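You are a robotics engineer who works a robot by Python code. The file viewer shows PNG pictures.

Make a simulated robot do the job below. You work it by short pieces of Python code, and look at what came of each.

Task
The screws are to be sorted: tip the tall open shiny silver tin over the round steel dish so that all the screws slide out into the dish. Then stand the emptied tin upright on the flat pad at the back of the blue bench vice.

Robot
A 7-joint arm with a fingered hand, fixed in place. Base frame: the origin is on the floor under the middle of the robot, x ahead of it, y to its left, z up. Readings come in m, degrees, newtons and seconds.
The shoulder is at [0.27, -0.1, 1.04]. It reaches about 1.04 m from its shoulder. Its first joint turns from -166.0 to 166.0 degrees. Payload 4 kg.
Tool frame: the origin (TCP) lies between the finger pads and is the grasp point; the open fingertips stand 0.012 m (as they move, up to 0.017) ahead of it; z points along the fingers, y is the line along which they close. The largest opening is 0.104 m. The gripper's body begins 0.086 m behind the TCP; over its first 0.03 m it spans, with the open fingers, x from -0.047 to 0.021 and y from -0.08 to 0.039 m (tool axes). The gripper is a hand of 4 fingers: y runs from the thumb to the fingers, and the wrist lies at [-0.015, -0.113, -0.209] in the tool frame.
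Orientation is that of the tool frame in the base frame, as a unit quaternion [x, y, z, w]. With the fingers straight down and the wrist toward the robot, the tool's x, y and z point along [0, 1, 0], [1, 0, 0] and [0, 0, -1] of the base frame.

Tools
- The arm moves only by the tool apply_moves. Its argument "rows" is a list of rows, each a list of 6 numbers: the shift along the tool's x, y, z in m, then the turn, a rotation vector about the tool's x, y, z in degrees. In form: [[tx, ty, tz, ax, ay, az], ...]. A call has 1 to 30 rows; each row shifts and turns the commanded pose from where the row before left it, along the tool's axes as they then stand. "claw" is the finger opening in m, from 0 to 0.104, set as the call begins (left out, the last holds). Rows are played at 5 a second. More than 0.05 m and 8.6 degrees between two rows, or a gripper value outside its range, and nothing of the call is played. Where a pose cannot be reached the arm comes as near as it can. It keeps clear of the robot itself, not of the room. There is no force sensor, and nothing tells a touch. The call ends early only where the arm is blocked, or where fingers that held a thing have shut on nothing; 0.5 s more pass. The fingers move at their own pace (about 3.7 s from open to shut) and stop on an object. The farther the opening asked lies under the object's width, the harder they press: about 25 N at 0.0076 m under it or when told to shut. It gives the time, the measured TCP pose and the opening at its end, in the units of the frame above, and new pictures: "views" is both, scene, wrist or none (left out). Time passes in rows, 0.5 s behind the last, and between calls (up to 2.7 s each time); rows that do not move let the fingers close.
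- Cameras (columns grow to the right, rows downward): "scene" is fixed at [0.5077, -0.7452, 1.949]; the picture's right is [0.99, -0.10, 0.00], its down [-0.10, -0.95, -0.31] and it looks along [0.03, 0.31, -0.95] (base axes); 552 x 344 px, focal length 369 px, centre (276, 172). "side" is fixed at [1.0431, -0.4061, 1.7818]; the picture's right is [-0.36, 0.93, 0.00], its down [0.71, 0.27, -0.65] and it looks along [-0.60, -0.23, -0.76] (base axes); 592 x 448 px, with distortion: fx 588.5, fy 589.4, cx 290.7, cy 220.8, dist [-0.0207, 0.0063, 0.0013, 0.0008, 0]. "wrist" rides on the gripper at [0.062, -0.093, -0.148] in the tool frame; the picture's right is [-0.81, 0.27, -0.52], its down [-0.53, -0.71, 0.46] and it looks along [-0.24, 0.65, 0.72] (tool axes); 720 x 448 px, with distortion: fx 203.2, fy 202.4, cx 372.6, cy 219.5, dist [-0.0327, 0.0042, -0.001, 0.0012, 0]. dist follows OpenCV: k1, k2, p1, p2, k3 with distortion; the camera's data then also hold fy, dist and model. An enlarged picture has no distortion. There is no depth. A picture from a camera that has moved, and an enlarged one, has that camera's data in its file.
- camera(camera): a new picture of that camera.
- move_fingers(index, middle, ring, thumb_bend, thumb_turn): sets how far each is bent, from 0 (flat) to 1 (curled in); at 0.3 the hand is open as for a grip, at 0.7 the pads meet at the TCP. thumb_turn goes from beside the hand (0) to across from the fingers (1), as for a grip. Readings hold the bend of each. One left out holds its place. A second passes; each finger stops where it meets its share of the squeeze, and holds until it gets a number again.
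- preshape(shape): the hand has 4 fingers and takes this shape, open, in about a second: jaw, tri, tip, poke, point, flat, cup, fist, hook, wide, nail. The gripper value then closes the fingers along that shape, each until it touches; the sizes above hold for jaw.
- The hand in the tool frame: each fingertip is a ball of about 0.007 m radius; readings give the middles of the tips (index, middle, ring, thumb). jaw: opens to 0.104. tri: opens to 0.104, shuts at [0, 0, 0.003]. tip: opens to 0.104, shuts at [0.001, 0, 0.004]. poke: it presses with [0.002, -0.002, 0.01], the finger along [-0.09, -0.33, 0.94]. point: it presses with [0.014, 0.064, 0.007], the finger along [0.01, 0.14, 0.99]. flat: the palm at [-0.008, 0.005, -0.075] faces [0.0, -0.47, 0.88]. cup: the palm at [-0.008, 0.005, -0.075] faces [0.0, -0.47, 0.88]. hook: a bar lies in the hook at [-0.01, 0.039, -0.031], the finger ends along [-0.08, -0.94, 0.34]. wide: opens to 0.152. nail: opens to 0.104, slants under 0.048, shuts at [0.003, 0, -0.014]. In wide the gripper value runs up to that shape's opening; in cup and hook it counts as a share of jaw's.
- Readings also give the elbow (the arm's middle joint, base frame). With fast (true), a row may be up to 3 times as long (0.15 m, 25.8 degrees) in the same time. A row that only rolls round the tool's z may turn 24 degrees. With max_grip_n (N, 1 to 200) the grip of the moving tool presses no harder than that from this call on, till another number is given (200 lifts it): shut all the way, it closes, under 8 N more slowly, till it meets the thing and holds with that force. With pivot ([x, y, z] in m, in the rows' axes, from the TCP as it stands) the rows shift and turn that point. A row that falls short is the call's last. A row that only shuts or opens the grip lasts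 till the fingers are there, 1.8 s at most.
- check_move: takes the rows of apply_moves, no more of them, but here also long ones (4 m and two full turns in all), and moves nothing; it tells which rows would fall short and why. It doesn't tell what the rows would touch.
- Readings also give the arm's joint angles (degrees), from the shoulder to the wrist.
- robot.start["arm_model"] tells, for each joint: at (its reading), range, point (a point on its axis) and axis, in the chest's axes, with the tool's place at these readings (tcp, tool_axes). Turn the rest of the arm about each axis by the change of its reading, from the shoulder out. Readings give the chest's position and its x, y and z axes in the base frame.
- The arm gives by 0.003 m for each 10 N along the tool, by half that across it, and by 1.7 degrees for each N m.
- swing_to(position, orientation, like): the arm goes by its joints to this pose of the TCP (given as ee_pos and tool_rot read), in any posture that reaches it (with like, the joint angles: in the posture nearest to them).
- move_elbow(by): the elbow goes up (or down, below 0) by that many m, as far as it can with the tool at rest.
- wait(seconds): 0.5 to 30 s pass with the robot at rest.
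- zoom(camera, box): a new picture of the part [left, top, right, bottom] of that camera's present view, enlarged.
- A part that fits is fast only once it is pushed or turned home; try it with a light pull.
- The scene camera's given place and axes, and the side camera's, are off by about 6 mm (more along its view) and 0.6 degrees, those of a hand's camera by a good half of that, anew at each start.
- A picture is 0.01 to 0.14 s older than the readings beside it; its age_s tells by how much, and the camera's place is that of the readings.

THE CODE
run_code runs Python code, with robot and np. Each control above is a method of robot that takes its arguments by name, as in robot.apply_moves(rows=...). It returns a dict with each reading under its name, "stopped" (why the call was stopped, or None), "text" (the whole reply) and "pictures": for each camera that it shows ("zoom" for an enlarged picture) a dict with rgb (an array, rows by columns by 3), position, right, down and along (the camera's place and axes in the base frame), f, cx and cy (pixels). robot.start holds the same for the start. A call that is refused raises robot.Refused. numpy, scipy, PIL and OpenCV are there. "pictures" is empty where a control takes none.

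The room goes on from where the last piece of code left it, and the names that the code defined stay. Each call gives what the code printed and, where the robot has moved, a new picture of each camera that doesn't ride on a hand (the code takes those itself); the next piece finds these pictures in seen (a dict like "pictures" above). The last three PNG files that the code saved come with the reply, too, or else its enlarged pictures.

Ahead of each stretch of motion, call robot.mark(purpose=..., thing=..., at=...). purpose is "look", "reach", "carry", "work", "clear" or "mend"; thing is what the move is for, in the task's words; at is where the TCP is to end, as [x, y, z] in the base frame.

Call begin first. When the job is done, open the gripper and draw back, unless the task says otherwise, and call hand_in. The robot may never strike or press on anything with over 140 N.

Request:
begin()

```text
The code runs in /workdir/runs/start0.
t: 0.0
ee_pos: [0.4337, -0.237, 1.3056]
tool_rot: [0.707, 0.707, 0.0, -0.002]
width: 0.1036
shape: jaw
bend: [0.3, 0.3, 0.3, 0.3, 0.97]
fingertips: [[0.0053, 0.058, 0.0026], [-0.0113, 0.0587, 0.0045], [-0.0283, 0.0593, -0.0001], [-0.0001, -0.0589, 0.0011]]
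joint angles: [7.7, -42.5, -20.9, 114.4, 2.4, 72.7, -27.7]
elbow: [0.0096, -0.0776, 1.3803]
chest position: [0.2702, -0.0008, 1.0389]
chest axes: [[1.0, 0.0002, -0.001], [-0.0002, 1.0, 0.001], [0.001, -0.001, 1.0]]
at 0 s; pictures: scene, side
```

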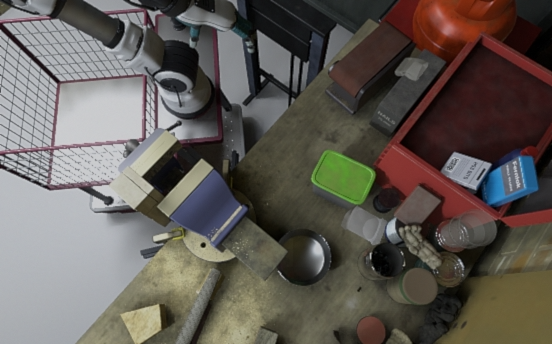

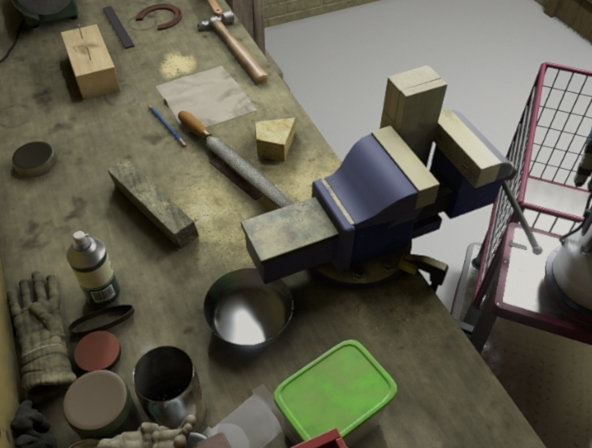

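```python
from PIL import Image
import json
print({k:(v if k not in ('pictures',) else None) for k,v in robot.start.items()})
for k,p in robot.start['pictures'].items():
    print(k,{a:b for a,b in p.items() if a!='rgb'})
def Z(cam,box,name):
    r=robot.zoom(camera=cam,box=box)
    p=r['pictures']['zoom']
    Image.fromarray(p['rgb']).save(name+'.png')
    print(name,p['rgb'].shape,{a:b for a,b in p.items() if a!='rgb'})
    return p
z1=Z('scene',[260,170,480,330],'z1')
z2=Z('side',[40,240,320,448],'z2')
z3=Z('scene',[0,0,552,344],'z3')
```

```text
{'stopped': None, 'text': 't: 0.0\nee_pos: [0.4337, -0.237, 1.3056]\ntool_rot: [0.707, 0.707, 0.0, -0.002]\nwidth: 0.1036\nshape: jaw\nbend: [0.3, 0.3, 0.3, 0.3, 0.97]\nfingertips: [[0.0053, 0.058, 0.0026], [-0.0113, 0.0587, 0.0045], [-0.0283, 0.0593, -0.0001], [-0.0001, -0.0589, 0.0011]]\njoint angles: [7.7, -42.5, -20.9, 114.4, 2.4, 72.7, -27.7]\nelbow: [0.0096, -0.0776, 1.3803]\nchest position: [0.2702, -0.0008, 1.0389]\nchest axes: [[1.0, 0.0002, -0.001], [-0.0002, 1.0, 0.001], [0.001, -0.001, 1.0]]', 't': 0.0, 'ee_pos': [0.4337, -0.237, 1.3056], 'tool_rot': [0.707, 0.707, 0.0, -0.002], 'width': 0.1036, 'shape': 'jaw', 'bend': [0.3, 0.3, 0.3, 0.3, 0.97], 'fingertips': [[0.0053, 0.058, 0.0026], [-0.0113, 0.0587, 0.0045], [-0.0283, 0.0593, -0.0001], [-0.0001, -0.0589, 0.0011]], 'joint angles': [7.7, -42.5, -20.9, 114.4, 2.4, 72.7, -27.7], 'elbow': [0.0096, -0.0776, 1.3803], 'chest position': [0.2702, -0.0008, 1.0389], 'chest axes': [[1.0, 0.0002, -0.001], [-0.0002, 1.0, 0.001], [0.001, -0.001, 1.0]], 'pictures': None, 'arm_model': {'at': [7.74, -42.54, -20.91, 114.41, 2.4, 72.67, -27.73], 'range': [[-164.0, 164.0], [-84.0, 118.0], [-147.0, 147.0], [2.0, 147.0], [-164.0, 164.0], [-115.0, 115.0], [-172.0, 172.0]], 'point': [[-0.0009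, -0.0991, -0.1429], [-0.0011, -0.099, 0.0011], [-0.0864, -0.0873, 0.0947], [-0.2601, -0.0779, 0.3385], [-0.1713, -0.1354, 0.4085], [0.047, -0.2488, 0.478], [0.0892, -0.2489, 0.4222]], 'axis': [[0.001, -0.001, -1.0], [0.1347, 0.9909, -0.0008], [-0.6707, 0.0918, 0.7361], [0.3861, 0.8905, 0.2408], [0.8539, -0.4438, 0.2718], [0.3711, 0.8855, 0.2796], [0.6027, -0.0006, -0.798]], 'slides': [False, False, False, False, False, False, False], 'tcp': [0.1607, -0.234, 0.2689], 'tool_axes': [[-0.0002, 1.0, -0.0009], [1.0, 0.0002, 0.0011], [0.0011, -0.0009, -1.0]]}}
scene {'position': array([ 0.5077, -0.7452,  1.949 ]), 'right': array([ 0.9947, -0.103 ,  0.    ]), 'down': array([-0.0979, -0.9457, -0.31  ]), 'along': array([ 0.0319,  0.3084, -0.9507]), 'f': 369.3, 'cx': 276.0, 'cy': 172.0, 'age_s': 0.092}
wrist {'position': array([ 0.3397, -0.1746,  1.455 ]), 'right': array([ 0.2766, -0.8114,  0.5149]), 'down': array([-0.7135, -0.5323, -0.4555]), 'along': array([ 0.6437, -0.2414, -0.7262]), 'f': 203.2, 'cx': 372.6, 'cy': 219.5, 'fy': 202.4, 'dist': array([-0.0327,  0.0042, -0.001 ,  0.0012,  0.    ]), 'model': 'radial', 'age_s': 0.093}
side {'position': array([ 1.0431, -0.4061,  1.7818]), 'right': array([-0.358 ,  0.9337,  0.    ]), 'down': array([ 0.7125,  0.2731, -0.6464]), 'along': array([-0.6035, -0.2314, -0.763 ]), 'f': 588.5, 'cx': 290.7, 'cy': 220.8, 'fy': 589.4, 'dist': array([-0.0207,  0.0063,  0.0013,  0.0008,  0.    ]), 'model': 'radial', 'age_s': 0.082}
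z1 (344, 552, 3) {'position': array([ 0.5077, -0.7452,  1.949 ]), 'right': array([ 0.9947, -0.103 ,  0.    ]), 'down': array([-0.0979, -0.9457, -0.31  ]), 'along': array([ 0.0319,  0.3084, -0.9507]), 'f': 793.9, 'cx': 73.9, 'cy': 4.3, 'age_s': 0.092}
z2 (450, 592, 3) {'position': array([ 1.0431, -0.4061,  1.7818]), 'right': array([-0.358 ,  0.9337,  0.    ]), 'down': array([ 0.7125,  0.2731, -0.6464]), 'along': array([-0.6035, -0.2314, -0.763 ]), 'f': 1236.8, 'cx': 530.4, 'cy': -34.5, 'age_s': 0.082}
z3 (344, 552, 3) {'position': array([ 0.5077, -0.7452,  1.949 ]), 'right': array([ 0.9947, -0.103 ,  0.    ]), 'down': array([-0.0979, -0.9457, -0.31  ]), 'along': array([ 0.0319,  0.3084, -0.9507]), 'f': 369.3, 'cx': 276.0, 'cy': 172.0, 'age_s': 0.092}
at 0 s; pictures: z1.png, z2.png, z3.png
```

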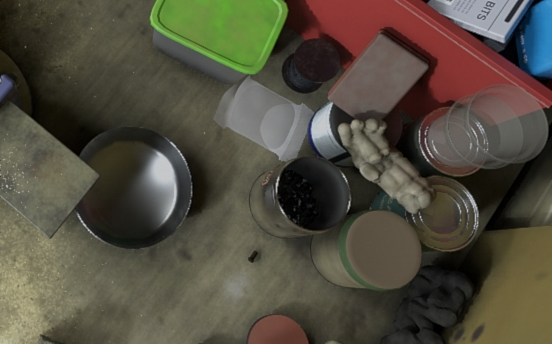

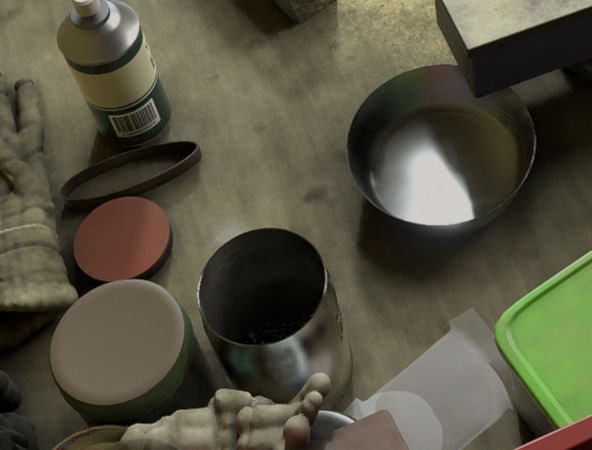

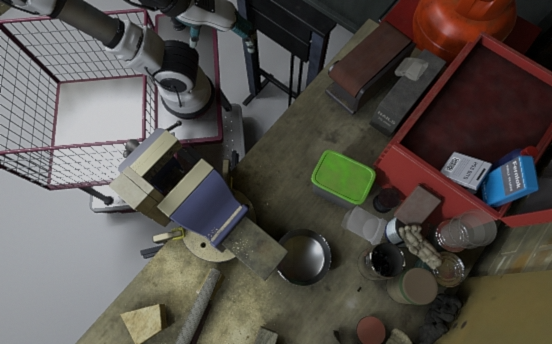

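```python
def Z(cam,box,name,s=2):
    r=robot.zoom(camera=cam,box=box)
    p=r['pictures']['zoom']
    im=Image.fromarray(p['rgb']); im=im.resize((im.width*s,im.height*s),Image.BICUBIC); im.save(name+'.png')
    print(name,p['rgb'].shape,{a:p[a] for a in ('f','cx','cy')})
    return p
a1=Z('scene',[340,225,450,295],'a1')
a2=Z('side',[110,330,240,448],'a2')
w=robot.camera(camera='wrist')['pictures']['wrist']
Image.fromarray(w['rgb']).resize((1440,896),Image.BICUBIC).save('w.png')
```

```text
a1 (344, 552, 3) {'f': 1814.6, 'cx': -308.8, 'cy': -260.5}
a2 (450, 592, 3) {'f': 2235.0, 'cx': 737.0, 'cy': -414.3}
at 0 s; pictures: a1.png, a2.png, w.png
```

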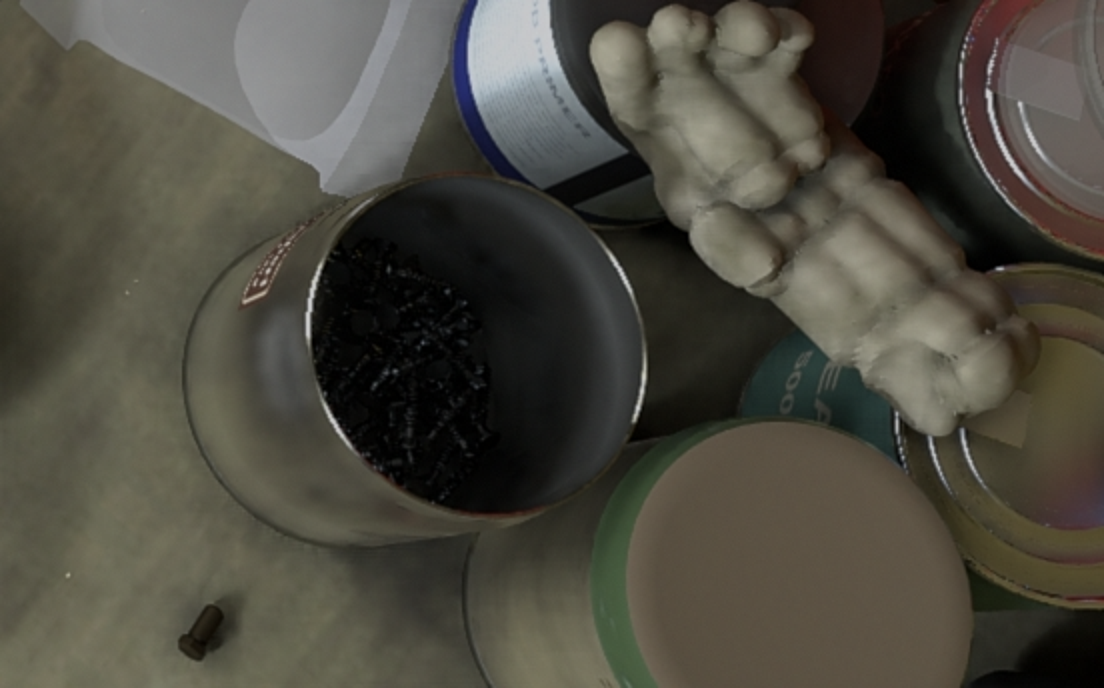

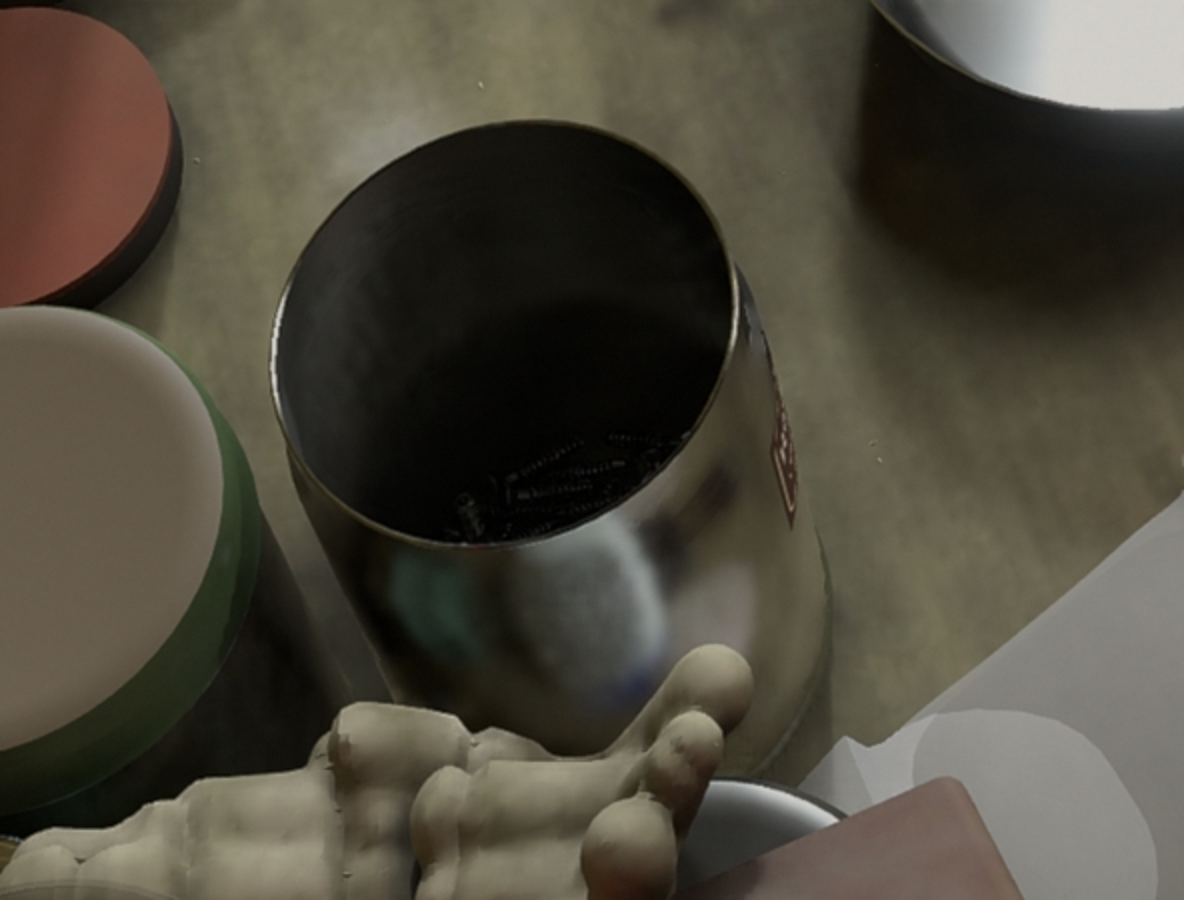

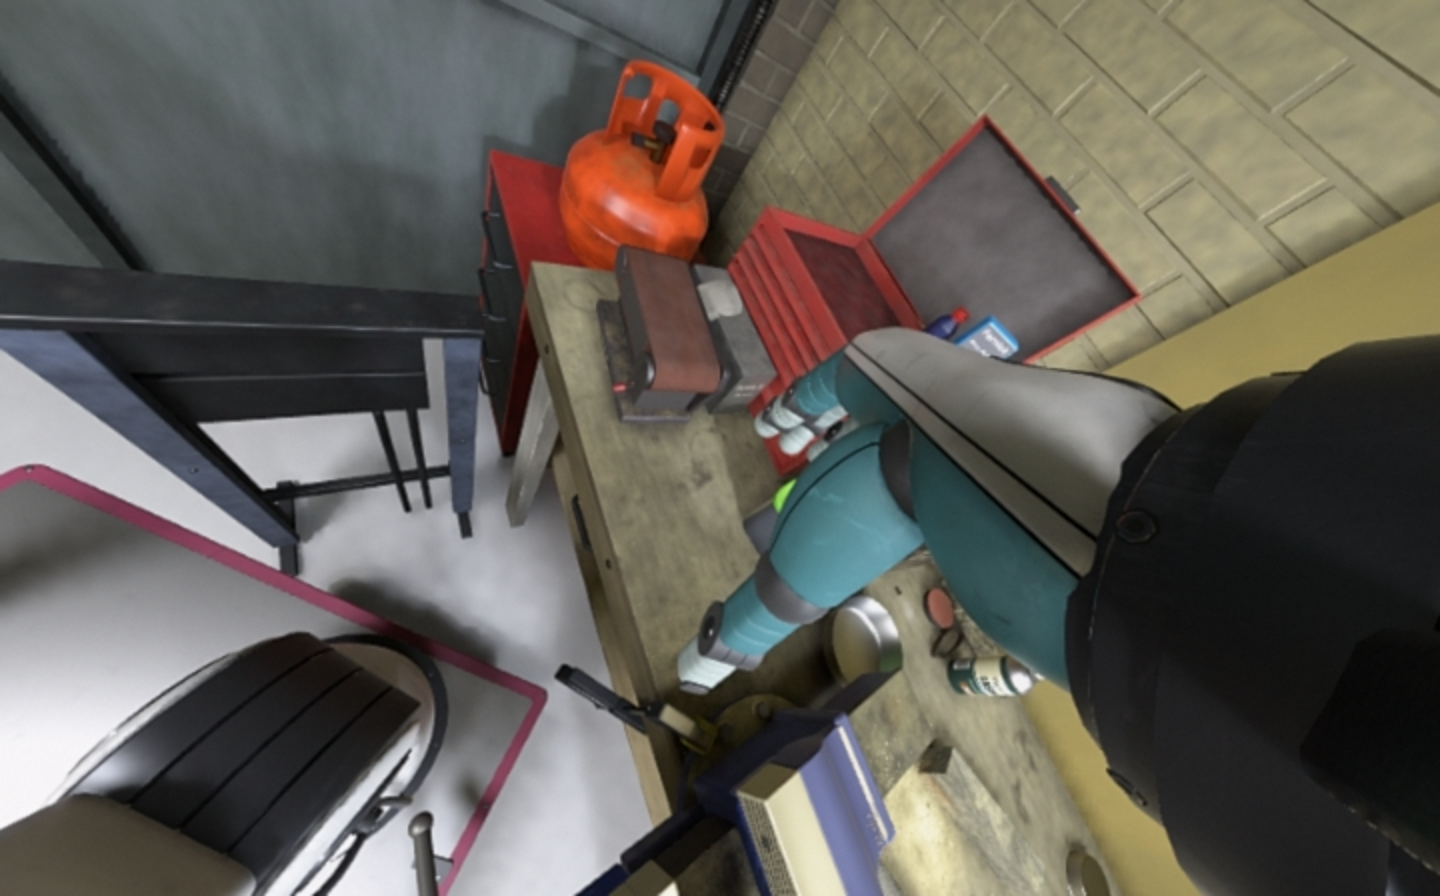

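```python
b1=Z('scene',[215,205,345,295],'b1')
b2=Z('side',[195,185,365,355],'b2')
b3=Z('side',[0,300,400,448],'b3')
```

```text
b1 (344, 552, 3) {'f': 1411.4, 'cx': 260.7, 'cy': -126.1}
b2 (450, 592, 3) {'f': 1560.3, 'cx': 324.5, 'cy': 94.7}
b3 (450, 592, 3) {'f': 865.6, 'cx': 430.9, 'cy': 108.5}
at 0 s; pictures: b1.png, b2.png, b3.png
```

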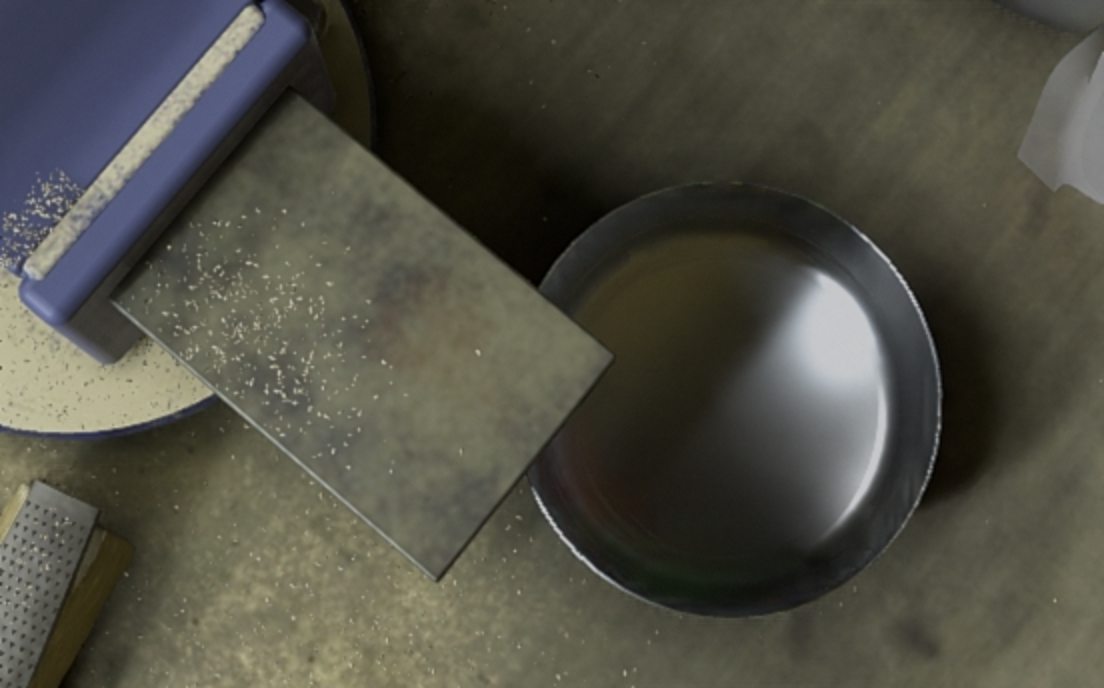

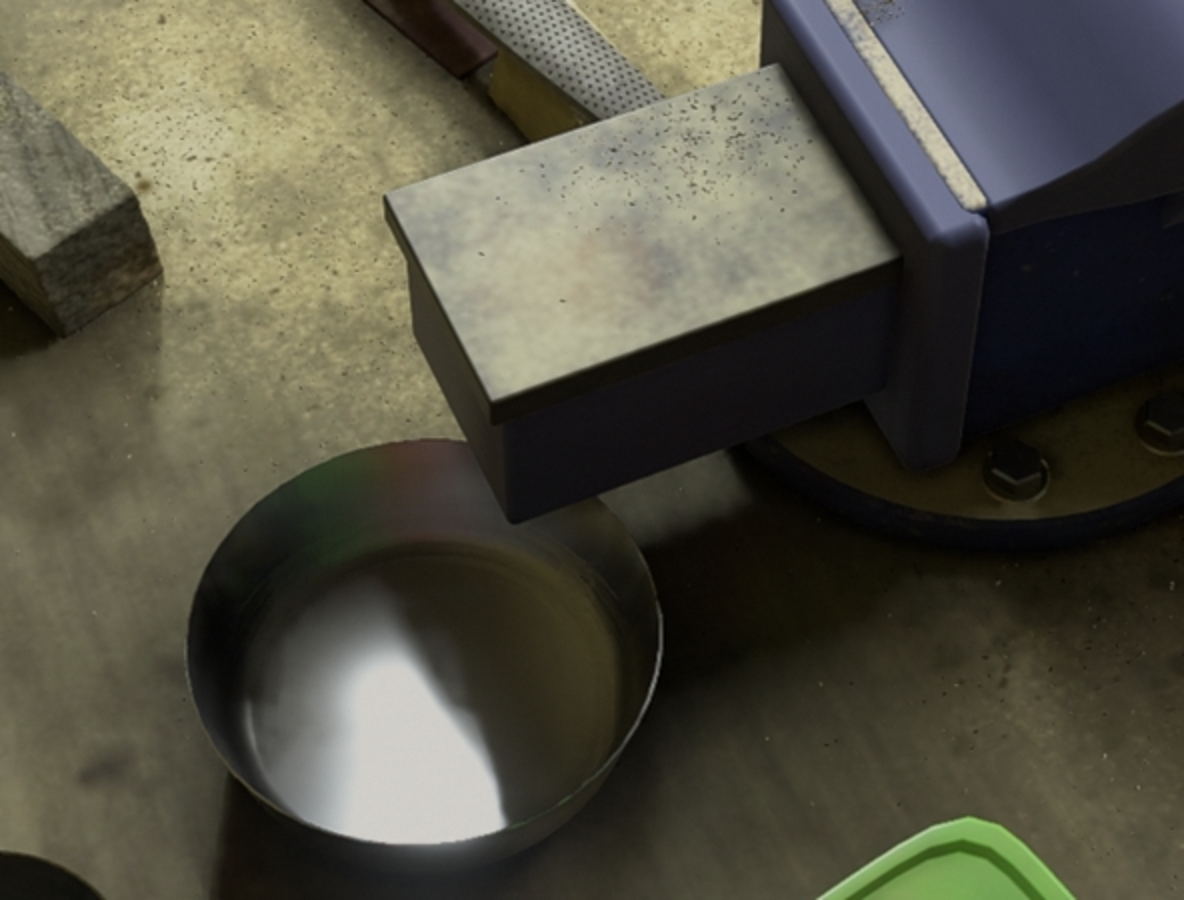

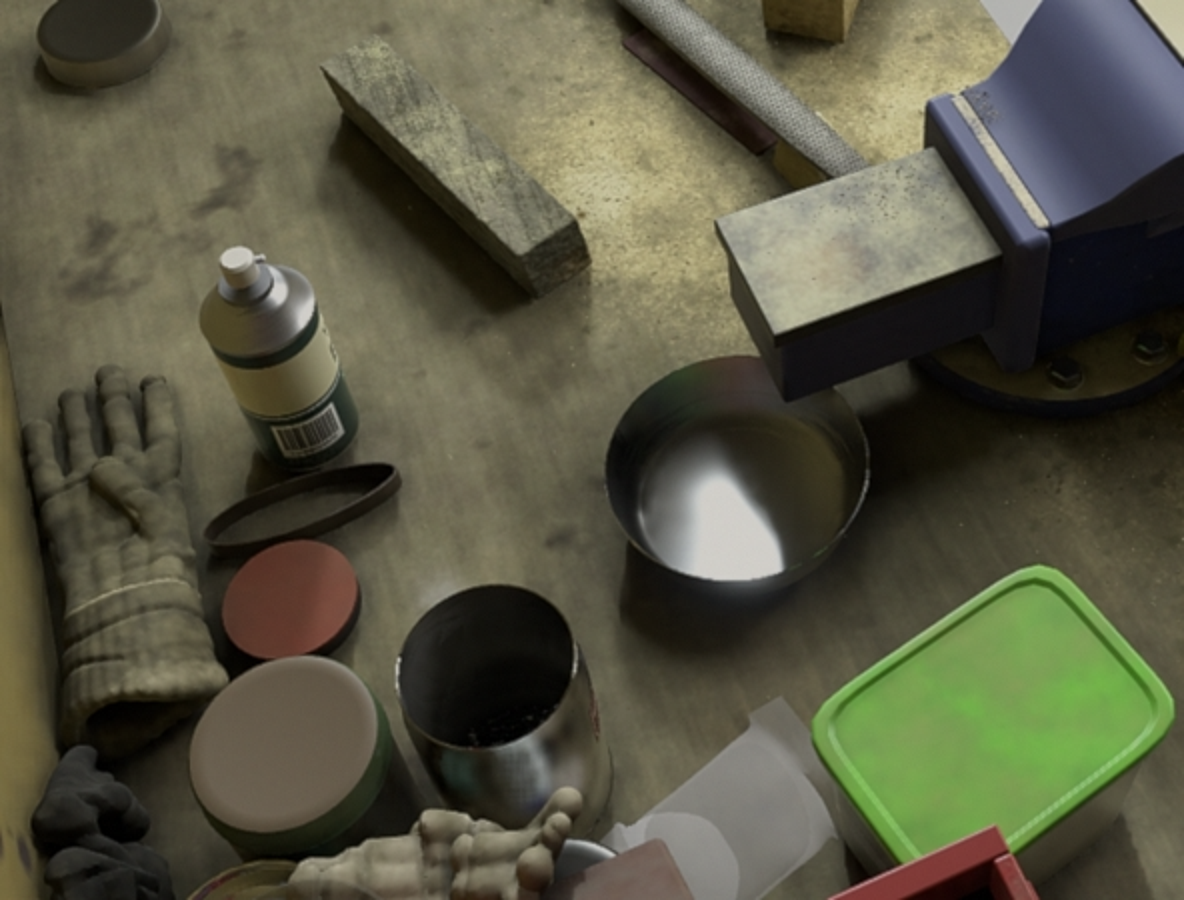

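```python
from scipy.optimize import least_squares
from scipy.spatial.transform import Rotation as Rot
import cv2
np.set_printoptions(precision=4,suppress=True,linewidth=150)
def ray(p,u,v,s=1):
    u=(u+0.5)/s-0.5; v=(v+0.5)/s-0.5
    if 'dist' in p:
        K=np.array([[p['f'],0,p['cx']],[0,p['fy'],p['cy']],[0,0,1]])
        x,y=cv2.undistortPoints(np.array([[[u,v]]],float),K,np.array(p['dist'])).ravel()
    else:
        x=(u-p['cx'])/p['f']; y=(v-p['cy'])/p['f']
    d=np.array(p['along'])+x*np.array(p['right'])+y*np.array(p['down'])
    return np.array(p['position']),d/np.linalg.norm(d)
def proj(p,X,s=1):
    X=np.atleast_2d(X)-p['position']
    c=np.stack([X@p['right'],X@p['down'],X@p['along']],1)
    if 'dist' in p:
        K=np.array([[p['f'],0,p['cx']],[0,p['fy'],p['cy']],[0,0,1]])
        uv=cv2.projectPoints(c,np.zeros(3),np.zeros(3),K,np.array(p['dist']))[0].reshape(-1,2)
    else:
        uv=c[:,:2]/c[:,2:]*p['f']+[p['cx'],p['cy']]
    return (uv+0.5)*s-0.5
def tri(*rs):
    A=np.zeros((3,3));b=np.zeros(3)
    for o,d in rs:
        M=np.eye(3)-np.outer(d,d);A+=M;b+=M@o
    X=np.linalg.solve(A,b)
    return X,[round(float(np.linalg.norm(np.cross(X-o,d))),4) for o,d in rs]
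def atz(p,u,v,z,s=2):
    o,d=ray(p,u,v,s); return o+d*(z-o[2])/d[2]
pad=[]
for A,B in [((613,357),(492,402)),((438,579),(386,195)),((110,300),(778,64)),((291,90),(900,255))]:
    X,e=tri(ray(b1,*A,2),ray(b2,*B,2));print('pad',X,e);pad.append(X)
pad=np.array(pad)
def fitcirc(obs,x0):
    def res(x):
        r=[]
        for p,pts,s in obs:
            for u,v in pts:
                P=atz(p,u,v,x[2],s); r.append(np.hypot(P[0]-x[0],P[1]-x[1])-x[3])
        return r
    o=least_squares(res,x0); return o.x,np.abs(o.fun).max()
dishobs=[(b1,[(730,181),(860,235),(940,400),(900,535),(740,617),(600,575),(540,500),(570,245),(650,195)],2),(b2,[(187,650),(230,770),(330,830),(430,845),(560,805),(662,640),(630,535),(430,439),(300,473),(215,560)],2)]
print('dish',fitcirc(dishobs,[0.6,-0.7,0.9,0.08]))
tinobs=[(a1,[(310,320),(340,225),(460,174),(560,200),(625,280),(645,370),(600,475),(500,517),(400,488),(335,420)],2),(a2,[(272,360),(300,255),(400,158),(540,121),(660,160),(737,290),(700,420),(600,515),(470,546),(350,512),(290,440)],2)]
print('tin',fitcirc(tinobs,[0.8,-0.7,1.0,0.05]))
jarobs=[(a1,[(628,580),(680,460),(790,420),(900,465),(970,610),(650,680)],2),(a2,[(30,308),(130,330),(200,400),(222,490),(190,610),(100,700),(10,748)],2)]
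print('jar',fitcirc(jarobs,[0.9,-0.8,1.0,0.05]))
print('spot on table',tri(ray(b1,915,637,2),ray(b2,100,770,2)))
print('speck',tri(ray(a1,128,293,2),ray(a2,880,459,2)),tri(ray(a1,68,575,2),ray(a2,481,85,2)))
```

```text
pad [ 0.5447 -0.651   1.0302] [0.0033, 0.0033]
pad [ 0.4827 -0.7132  1.031 ] [0.0032, 0.0032]
pad [ 0.3859 -0.6165  1.0309] [0.0032, 0.0032]
pad [ 0.4492 -0.5544  1.0321] [0.0034, 0.0034]
dish (array([ 0.5843, -0.6603,  0.9557,  0.0732]), np.float64(0.00499114541008551))
tin (array([ 0.7761, -0.6951,  1.0499,  0.0405]), np.float64(0.00491102034210842))
jar (array([ 0.841 , -0.7616,  1.0496,  0.0415]), np.float64(0.005416280364381999))
spot on table (array([ 0.644 , -0.7468,  0.9152]), [0.0024, 0.0024])
speck (array([ 0.7233, -0.6646,  0.9098]), [0.0047, 0.0047]) (array([ 0.6924, -0.749 ,  0.9633]), [0.0088, 0.0088])
at 0 s; pictures: none, as the robot has not moved
```

```python
def Z(cam,box,name,s=2,g=1.0):
    r=robot.zoom(camera=cam,box=box)
    p=r['pictures']['zoom']
    a=(255*(p['rgb']/255.)**g).astype(np.uint8)
    im=Image.fromarray(a); im=im.resize((im.width*s,im.height*s),Image.BICUBIC); im.save(name+'.png')
    return p
c1=Z('scene',[300,140,470,260],'c1',g=0.7)
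c2=Z('side',[170,320,420,448],'c2',g=0.7)
c3=Z('scene',[355,238,420,284],'c3',g=0.45)
```

```text
at 0 s; pictures: c1.png, c2.png, c3.png
```

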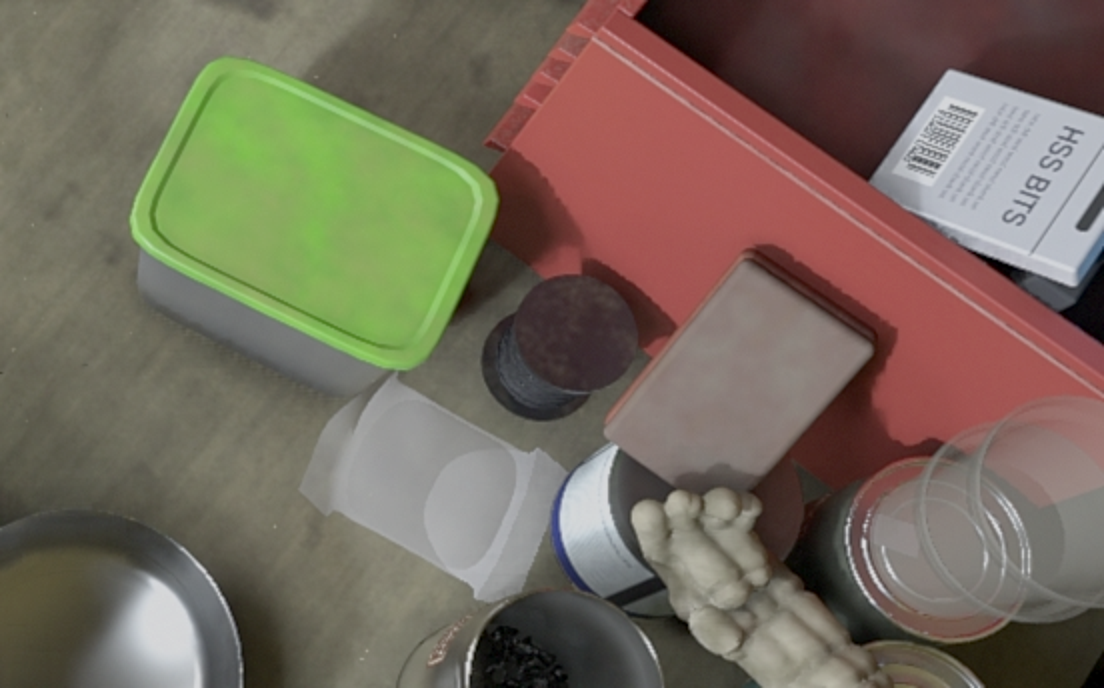

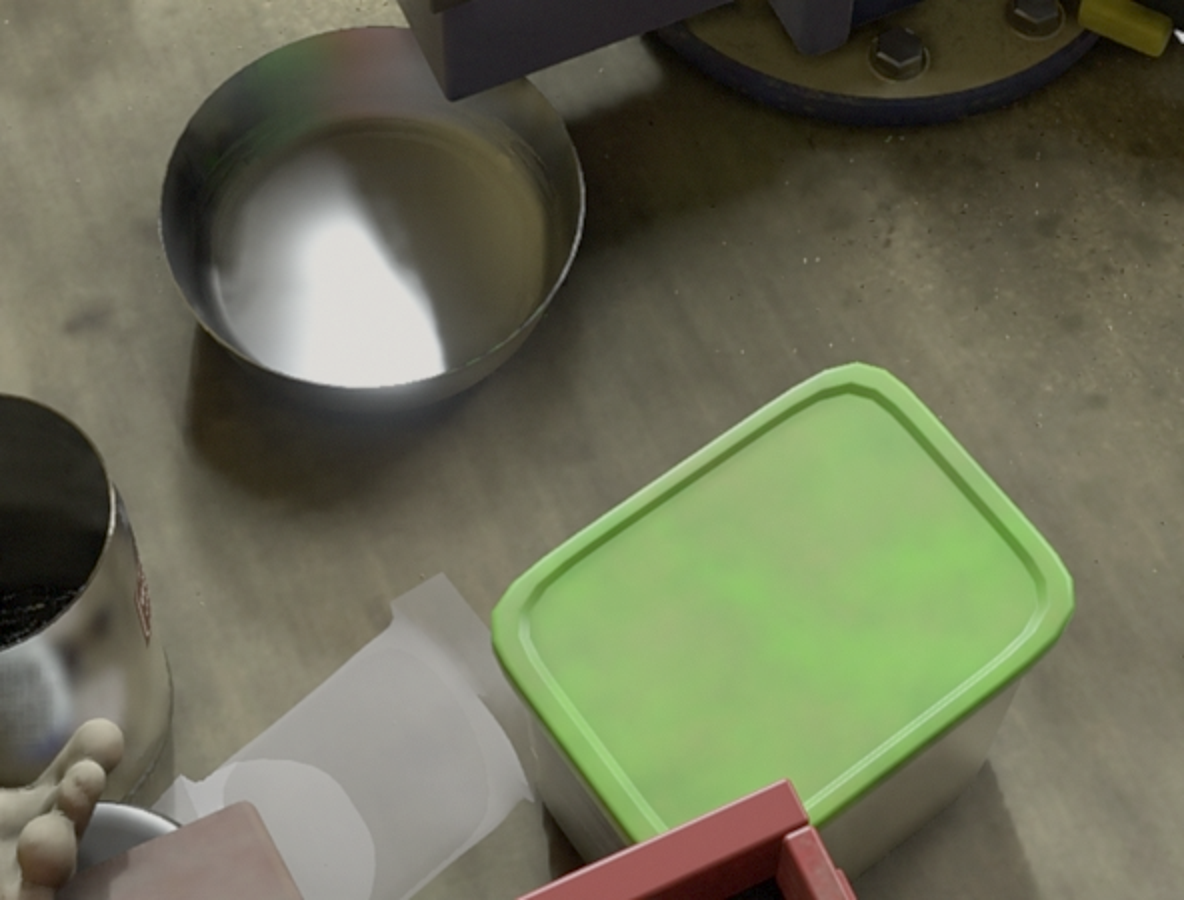

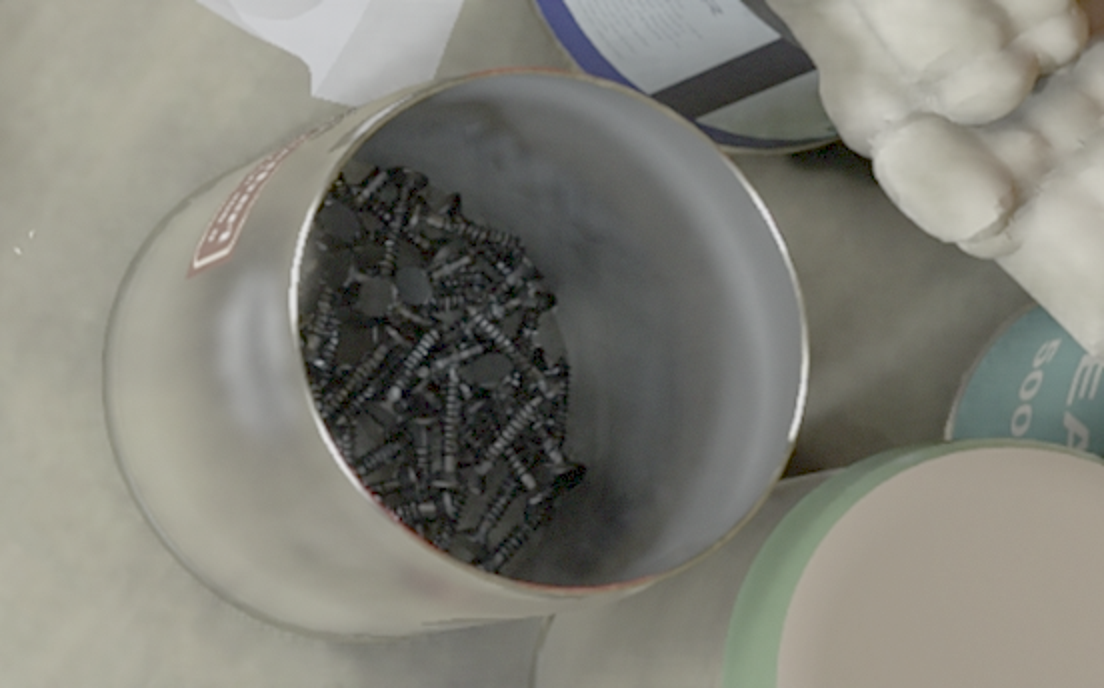

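```python
d1=Z('scene',[165,0,275,68],'d1',g=0.8)
d2=Z('wrist',[330,260,540,410],'d2',g=0.8)
d3=Z('side',[330,40,592,300],'d3',g=0.8)
```

```text
at 0 s; pictures: d1.png, d2.png, d3.png
```

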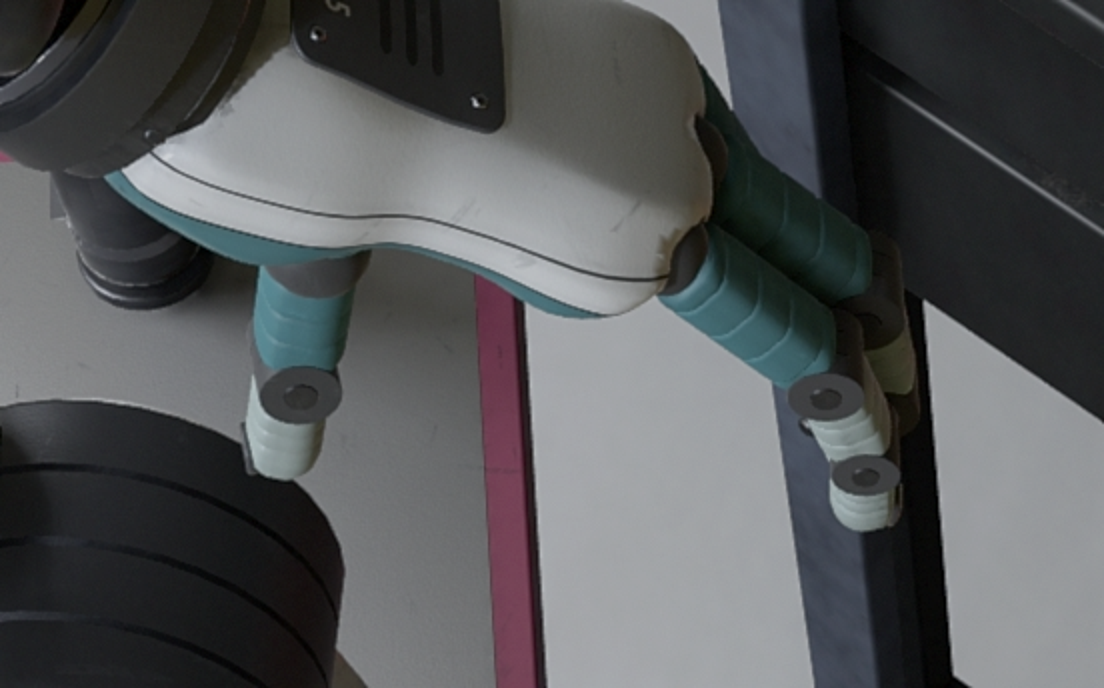

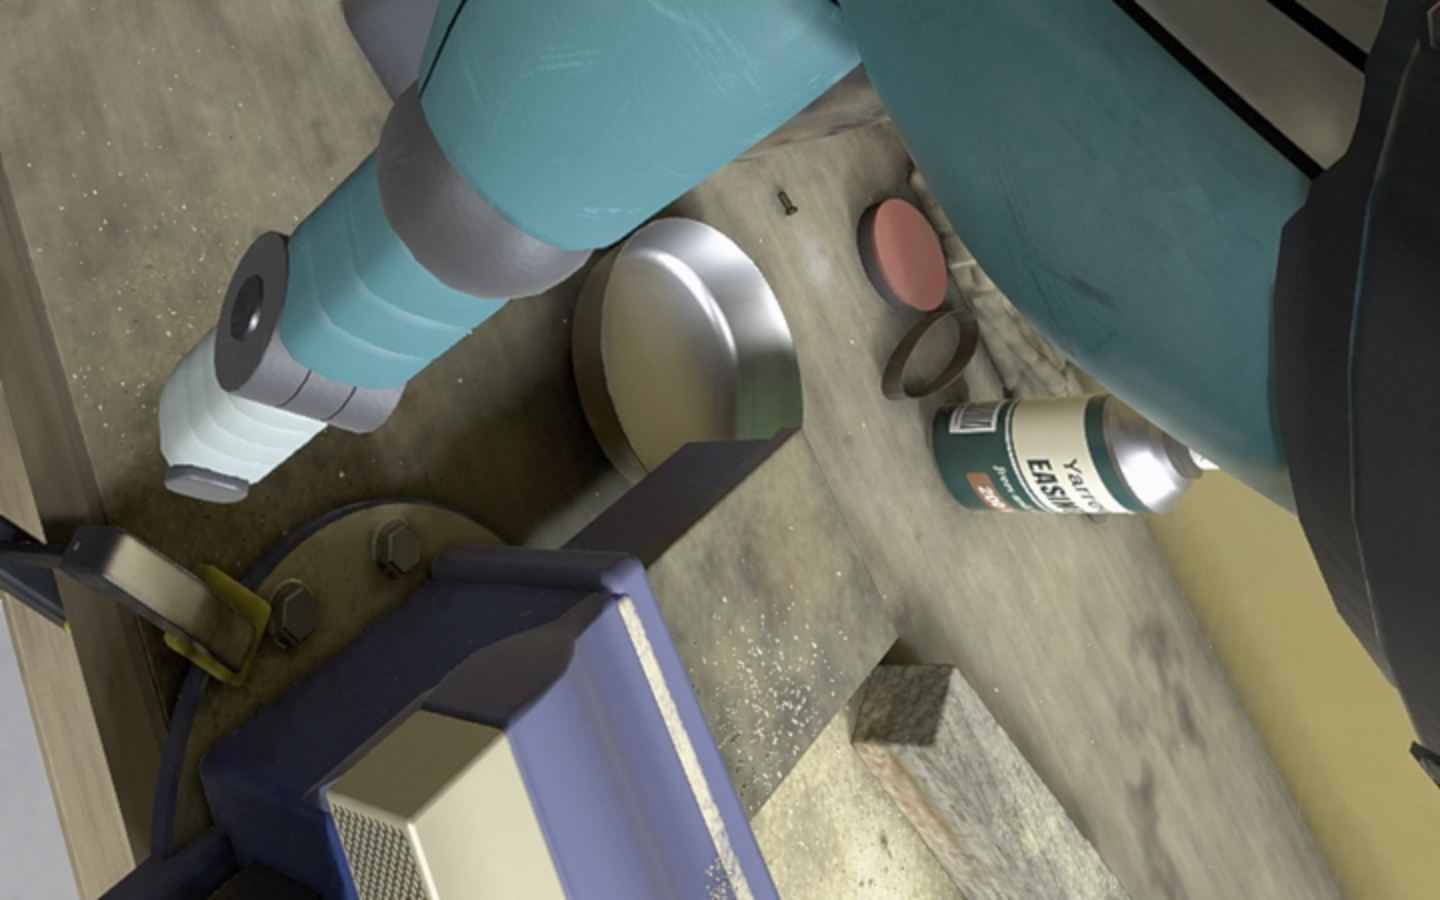

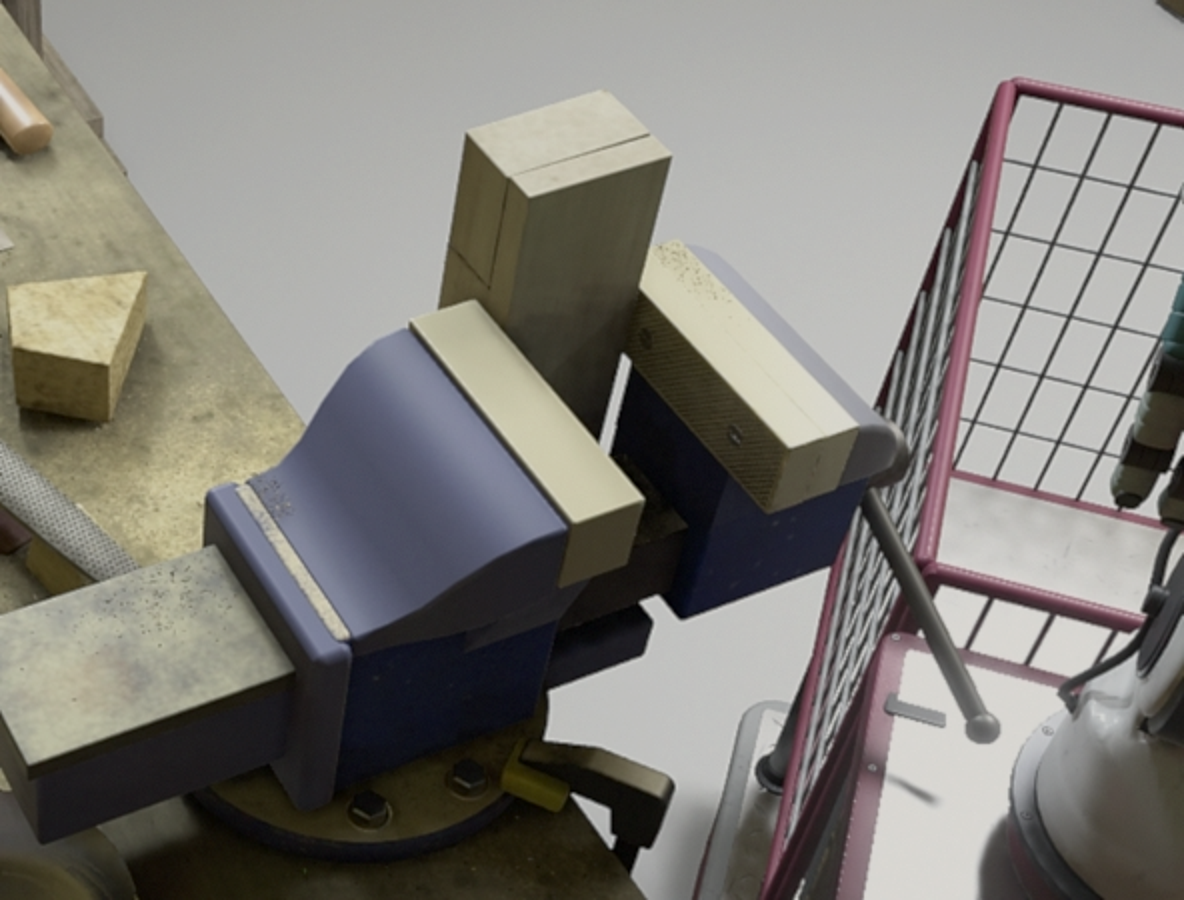

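```python
d4=Z('scene',[90,110,290,240],'d4',g=0.8)
d5=Z('scene',[100,230,300,344],'d5',g=0.8)
d6=Z('side',[90,90,330,270],'d6',g=0.8)
```

```text
at 0 s; pictures: d4.png, d5.png, d6.png
```

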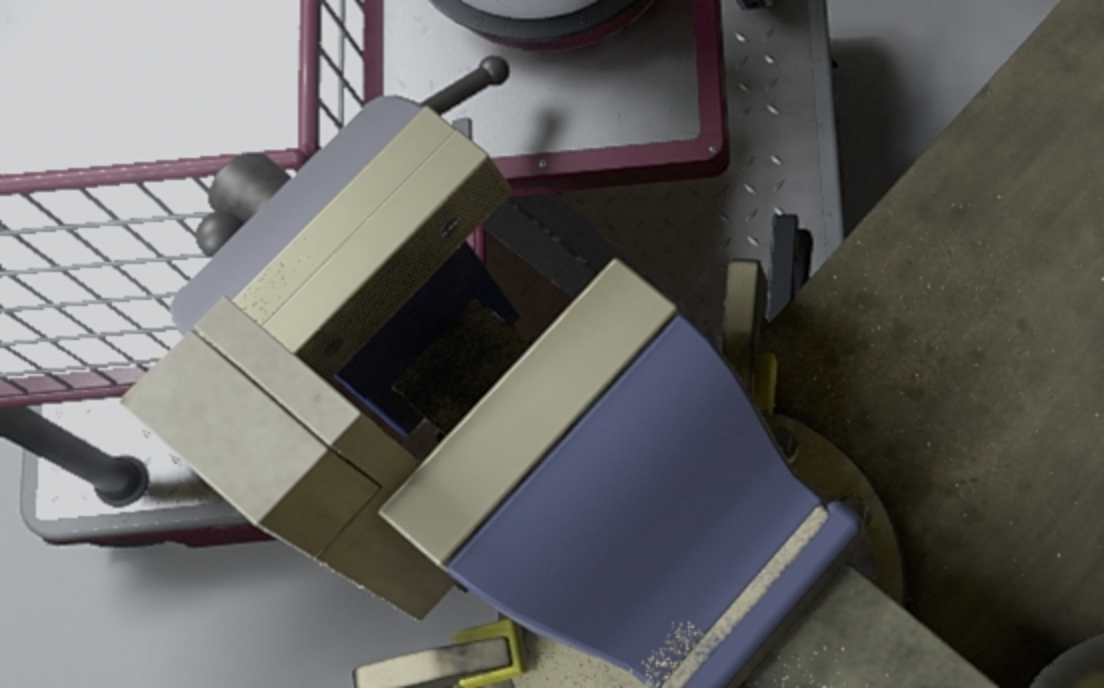

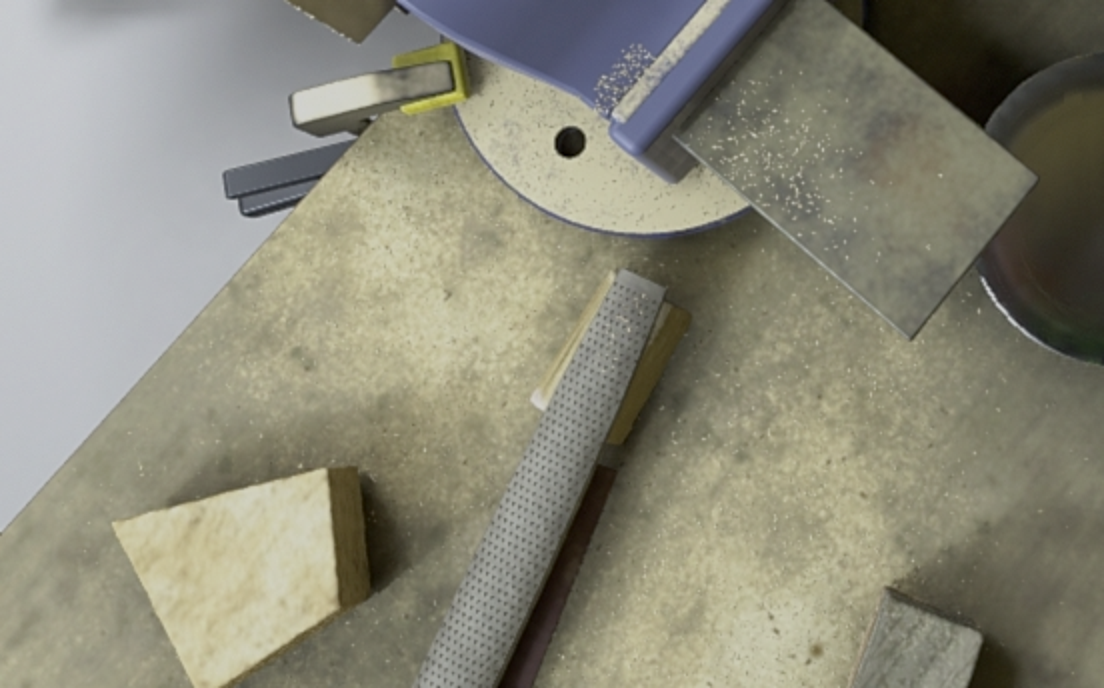

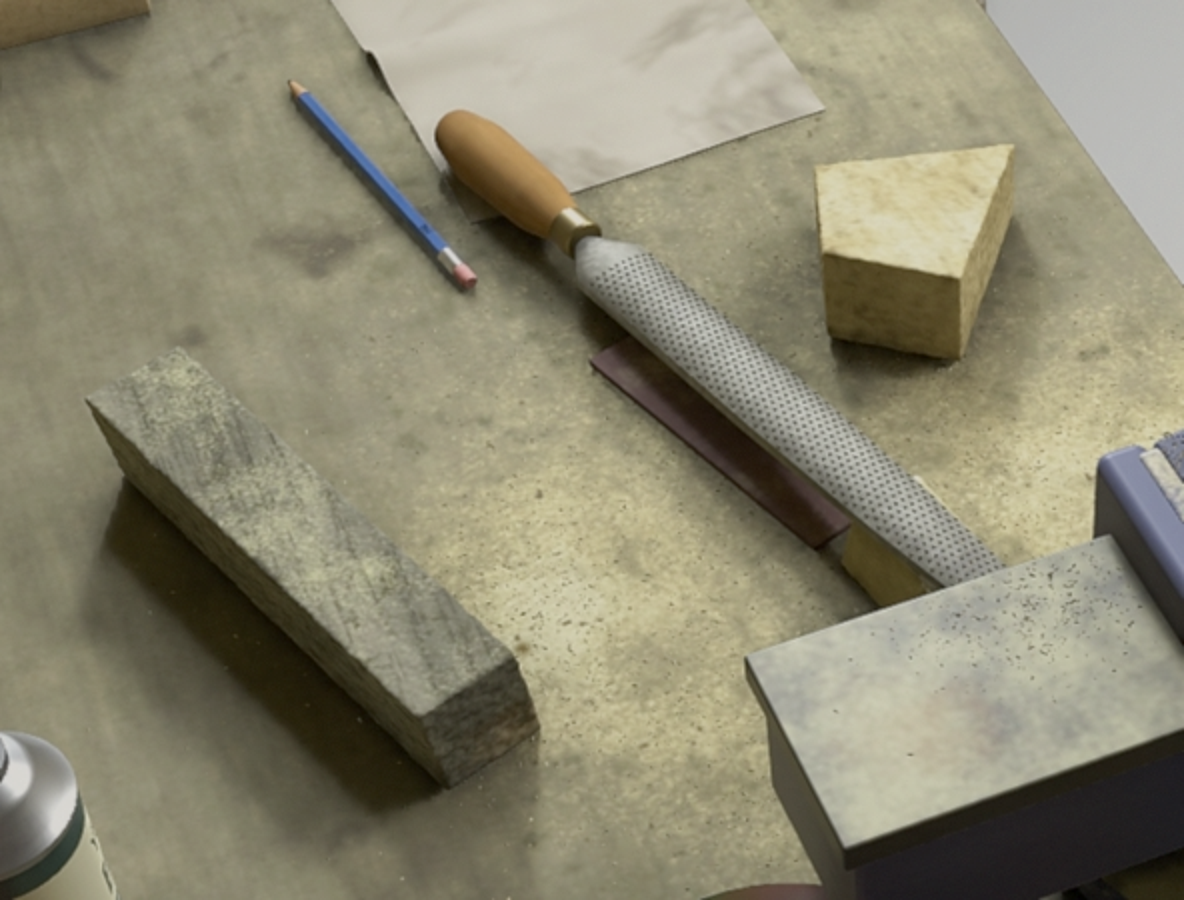

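```python
st=robot.start
def pose(r): return np.array(r['ee_pos']),Rot.from_quat(r['tool_rot']).as_matrix()
P0,R0=pose(st)
def tips(r):
    P,R=pose(r); return P+np.array(r['fingertips'])@R.T
print(proj(d1,tips(st),2)); print(proj(d2,tips(st),2)); print(proj(d3,tips(st),2))
for p in (a1,b1,c1,c3,d1,d4,d5): p['cam']='scene'
for p in (a2,b2,b3,c2,d3,d6): p['cam']='side'
for p in (d2,w): p['cam']='wrist'
LM={
'padA':[(b1,613,357),(b2,492,402),(d2,800,428)],
'padB':[(b1,438,579),(b2,386,195),(d2,899,636)],
'padC':[(b1,110,300),(b2,778,64)],
'padD':[(b1,291,90),(b2,900,255)],
'jawA':[(d4,615,258),(d3,644,499),(d2,412,824)],
'jawB':[(d4,676,310),(d3,571,526),(d2,503,730)],
'jawC':[(d4,381,513),(d3,475,299)],
'jawD':[(d4,443,566),(d3,410,320)],
'woodA':[(d4,122,402),(d3,603,91)],
'woodB':[(d4,224,296),(d3,671,155)],
'woodC':[(d4,361,413),(d3,528,197)],
'woodD':[(d4,259,524),(d3,467,131)],
'ball':[(d4,494,70),(d3,983,728),(w,421,825)],
'mjawA':[(d4,488,155),(d3,788,448)],
'blkA':[(d5,112,523),(d6,1013,145)],
'blkB':[(d5,328,468),(d6,961,278)],
'blkC':[(d5,339,609),(d6,823,251)],
'T_blkB':[(d5,357,467),(d6,961,358)],
'T_spot':[(d5,817,651),(d6,523,648)],
'barA':[(d5,888,592),(d6,514,657),(d2,936,744)],
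'barB':[(d5,982,634),(d6,421,716),(d2,952,666)],
'T_speck':[(a1,128,293),(a2,880,459)],
'T_speck2':[(c1,274,526),(c2,201,603)],
'bolt1':[(d3,368,805),(d2,402,549)],
'bolt2':[(d3,468,773),(d2,299,609)],
'padspeck':[(b1,478,352),(b2,482,254)],
}
del LM['padspeck']
CAM={'scene':np.zeros(6),'side':np.zeros(6),'wrist':np.zeros(6)}
def cor(p,C=None):
    C=C or CAM; c=C[p['cam']]; q=dict(p)
    M=np.stack([p['right'],p['down'],p['along']],1)
    q['position']=p['position']+M@c[:3]
    M=M@Rot.from_rotvec(c[3:]).as_matrix()
    q['right'],q['down'],q['along']=M.T
    return q
for k,v in LM.items(): print(k,*tri(*[ray(p,u,vv,2) for p,u,vv in v]))
```

```text
[[784.2209 364.8122]
 [794.3961 437.2928]
 [801.8968 492.4168]
 [220.5716 429.6063]]
[[ 404.2487 -275.4825]
 [ 466.5561 -227.9208]
 [ 547.5953 -195.1824]
 [ 219.8533  368.5853]]
[[1242.3306  518.0994]
 [1185.8901  510.4089]
 [1136.4287  488.531 ]
 [1237.4366  289.2365]]
padA [ 0.5375 -0.6532  1.0185] [0.0094, 0.0025, 0.0079]
padB [ 0.4737 -0.7164  1.0196] [0.0104, 0.0018, 0.0095]
padC [ 0.3859 -0.6165  1.0309] [0.0032, 0.0032]
padD [ 0.4492 -0.5544  1.0321] [0.0034, 0.0034]
jawA [ 0.3492 -0.4178  1.1021] [0.0101, 0.0016, 0.0089]
jawB [ 0.3761 -0.4455  1.0996] [0.0096, 0.0019, 0.0082]
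jawC [ 0.2536 -0.5275  1.1134] [0.0028, 0.0028]
jawD [ 0.28   -0.5537  1.113 ] [0.0029, 0.0029]
woodA [ 0.1753 -0.4931  1.194 ] [0.0014, 0.0014]
woodB [ 0.2153 -0.452   1.1946] [0.0016, 0.0016]
woodC [ 0.271  -0.5075  1.1949] [0.0018, 0.0018]
woodD [ 0.2299 -0.5478  1.1929] [0.0024, 0.0024]
ball [ 0.2443 -0.2095  0.8947] [0.0121, 0.0037, 0.0102]
mjawA [ 0.3043 -0.3636  1.1142] [0.0019, 0.0019]
blkA [ 0.1106 -0.7549  0.9527] [0.0016, 0.0016]
blkB [ 0.2121 -0.7406  0.9648] [0.0024, 0.0024]
blkC [ 0.2167 -0.8008  0.9644] [0.0022, 0.0022]
T_blkB [ 0.2119 -0.7413  0.9184] [0.0026, 0.0026]
T_spot [ 0.423  -0.8441  0.9155] [0.0029, 0.0029]
barA [ 0.4532 -0.8239  0.9532] [0.0085, 0.0005, 0.0089]
barB [ 0.4917 -0.8446  0.9507] [0.0103, 0.0017, 0.009]
T_speck [ 0.7233 -0.6646  0.9098] [0.0047, 0.0047]
T_speck2 [ 0.7093 -0.6295  0.9322] [0.0321, 0.0321]
bolt1 [ 0.4299 -0.5102  0.921 ] [0.0007, 0.0007]
bolt2 [ 0.393  -0.4663  0.9223] [0.0001, 0.0001]
at 0 s; pictures: none, as the robot has not moved
```

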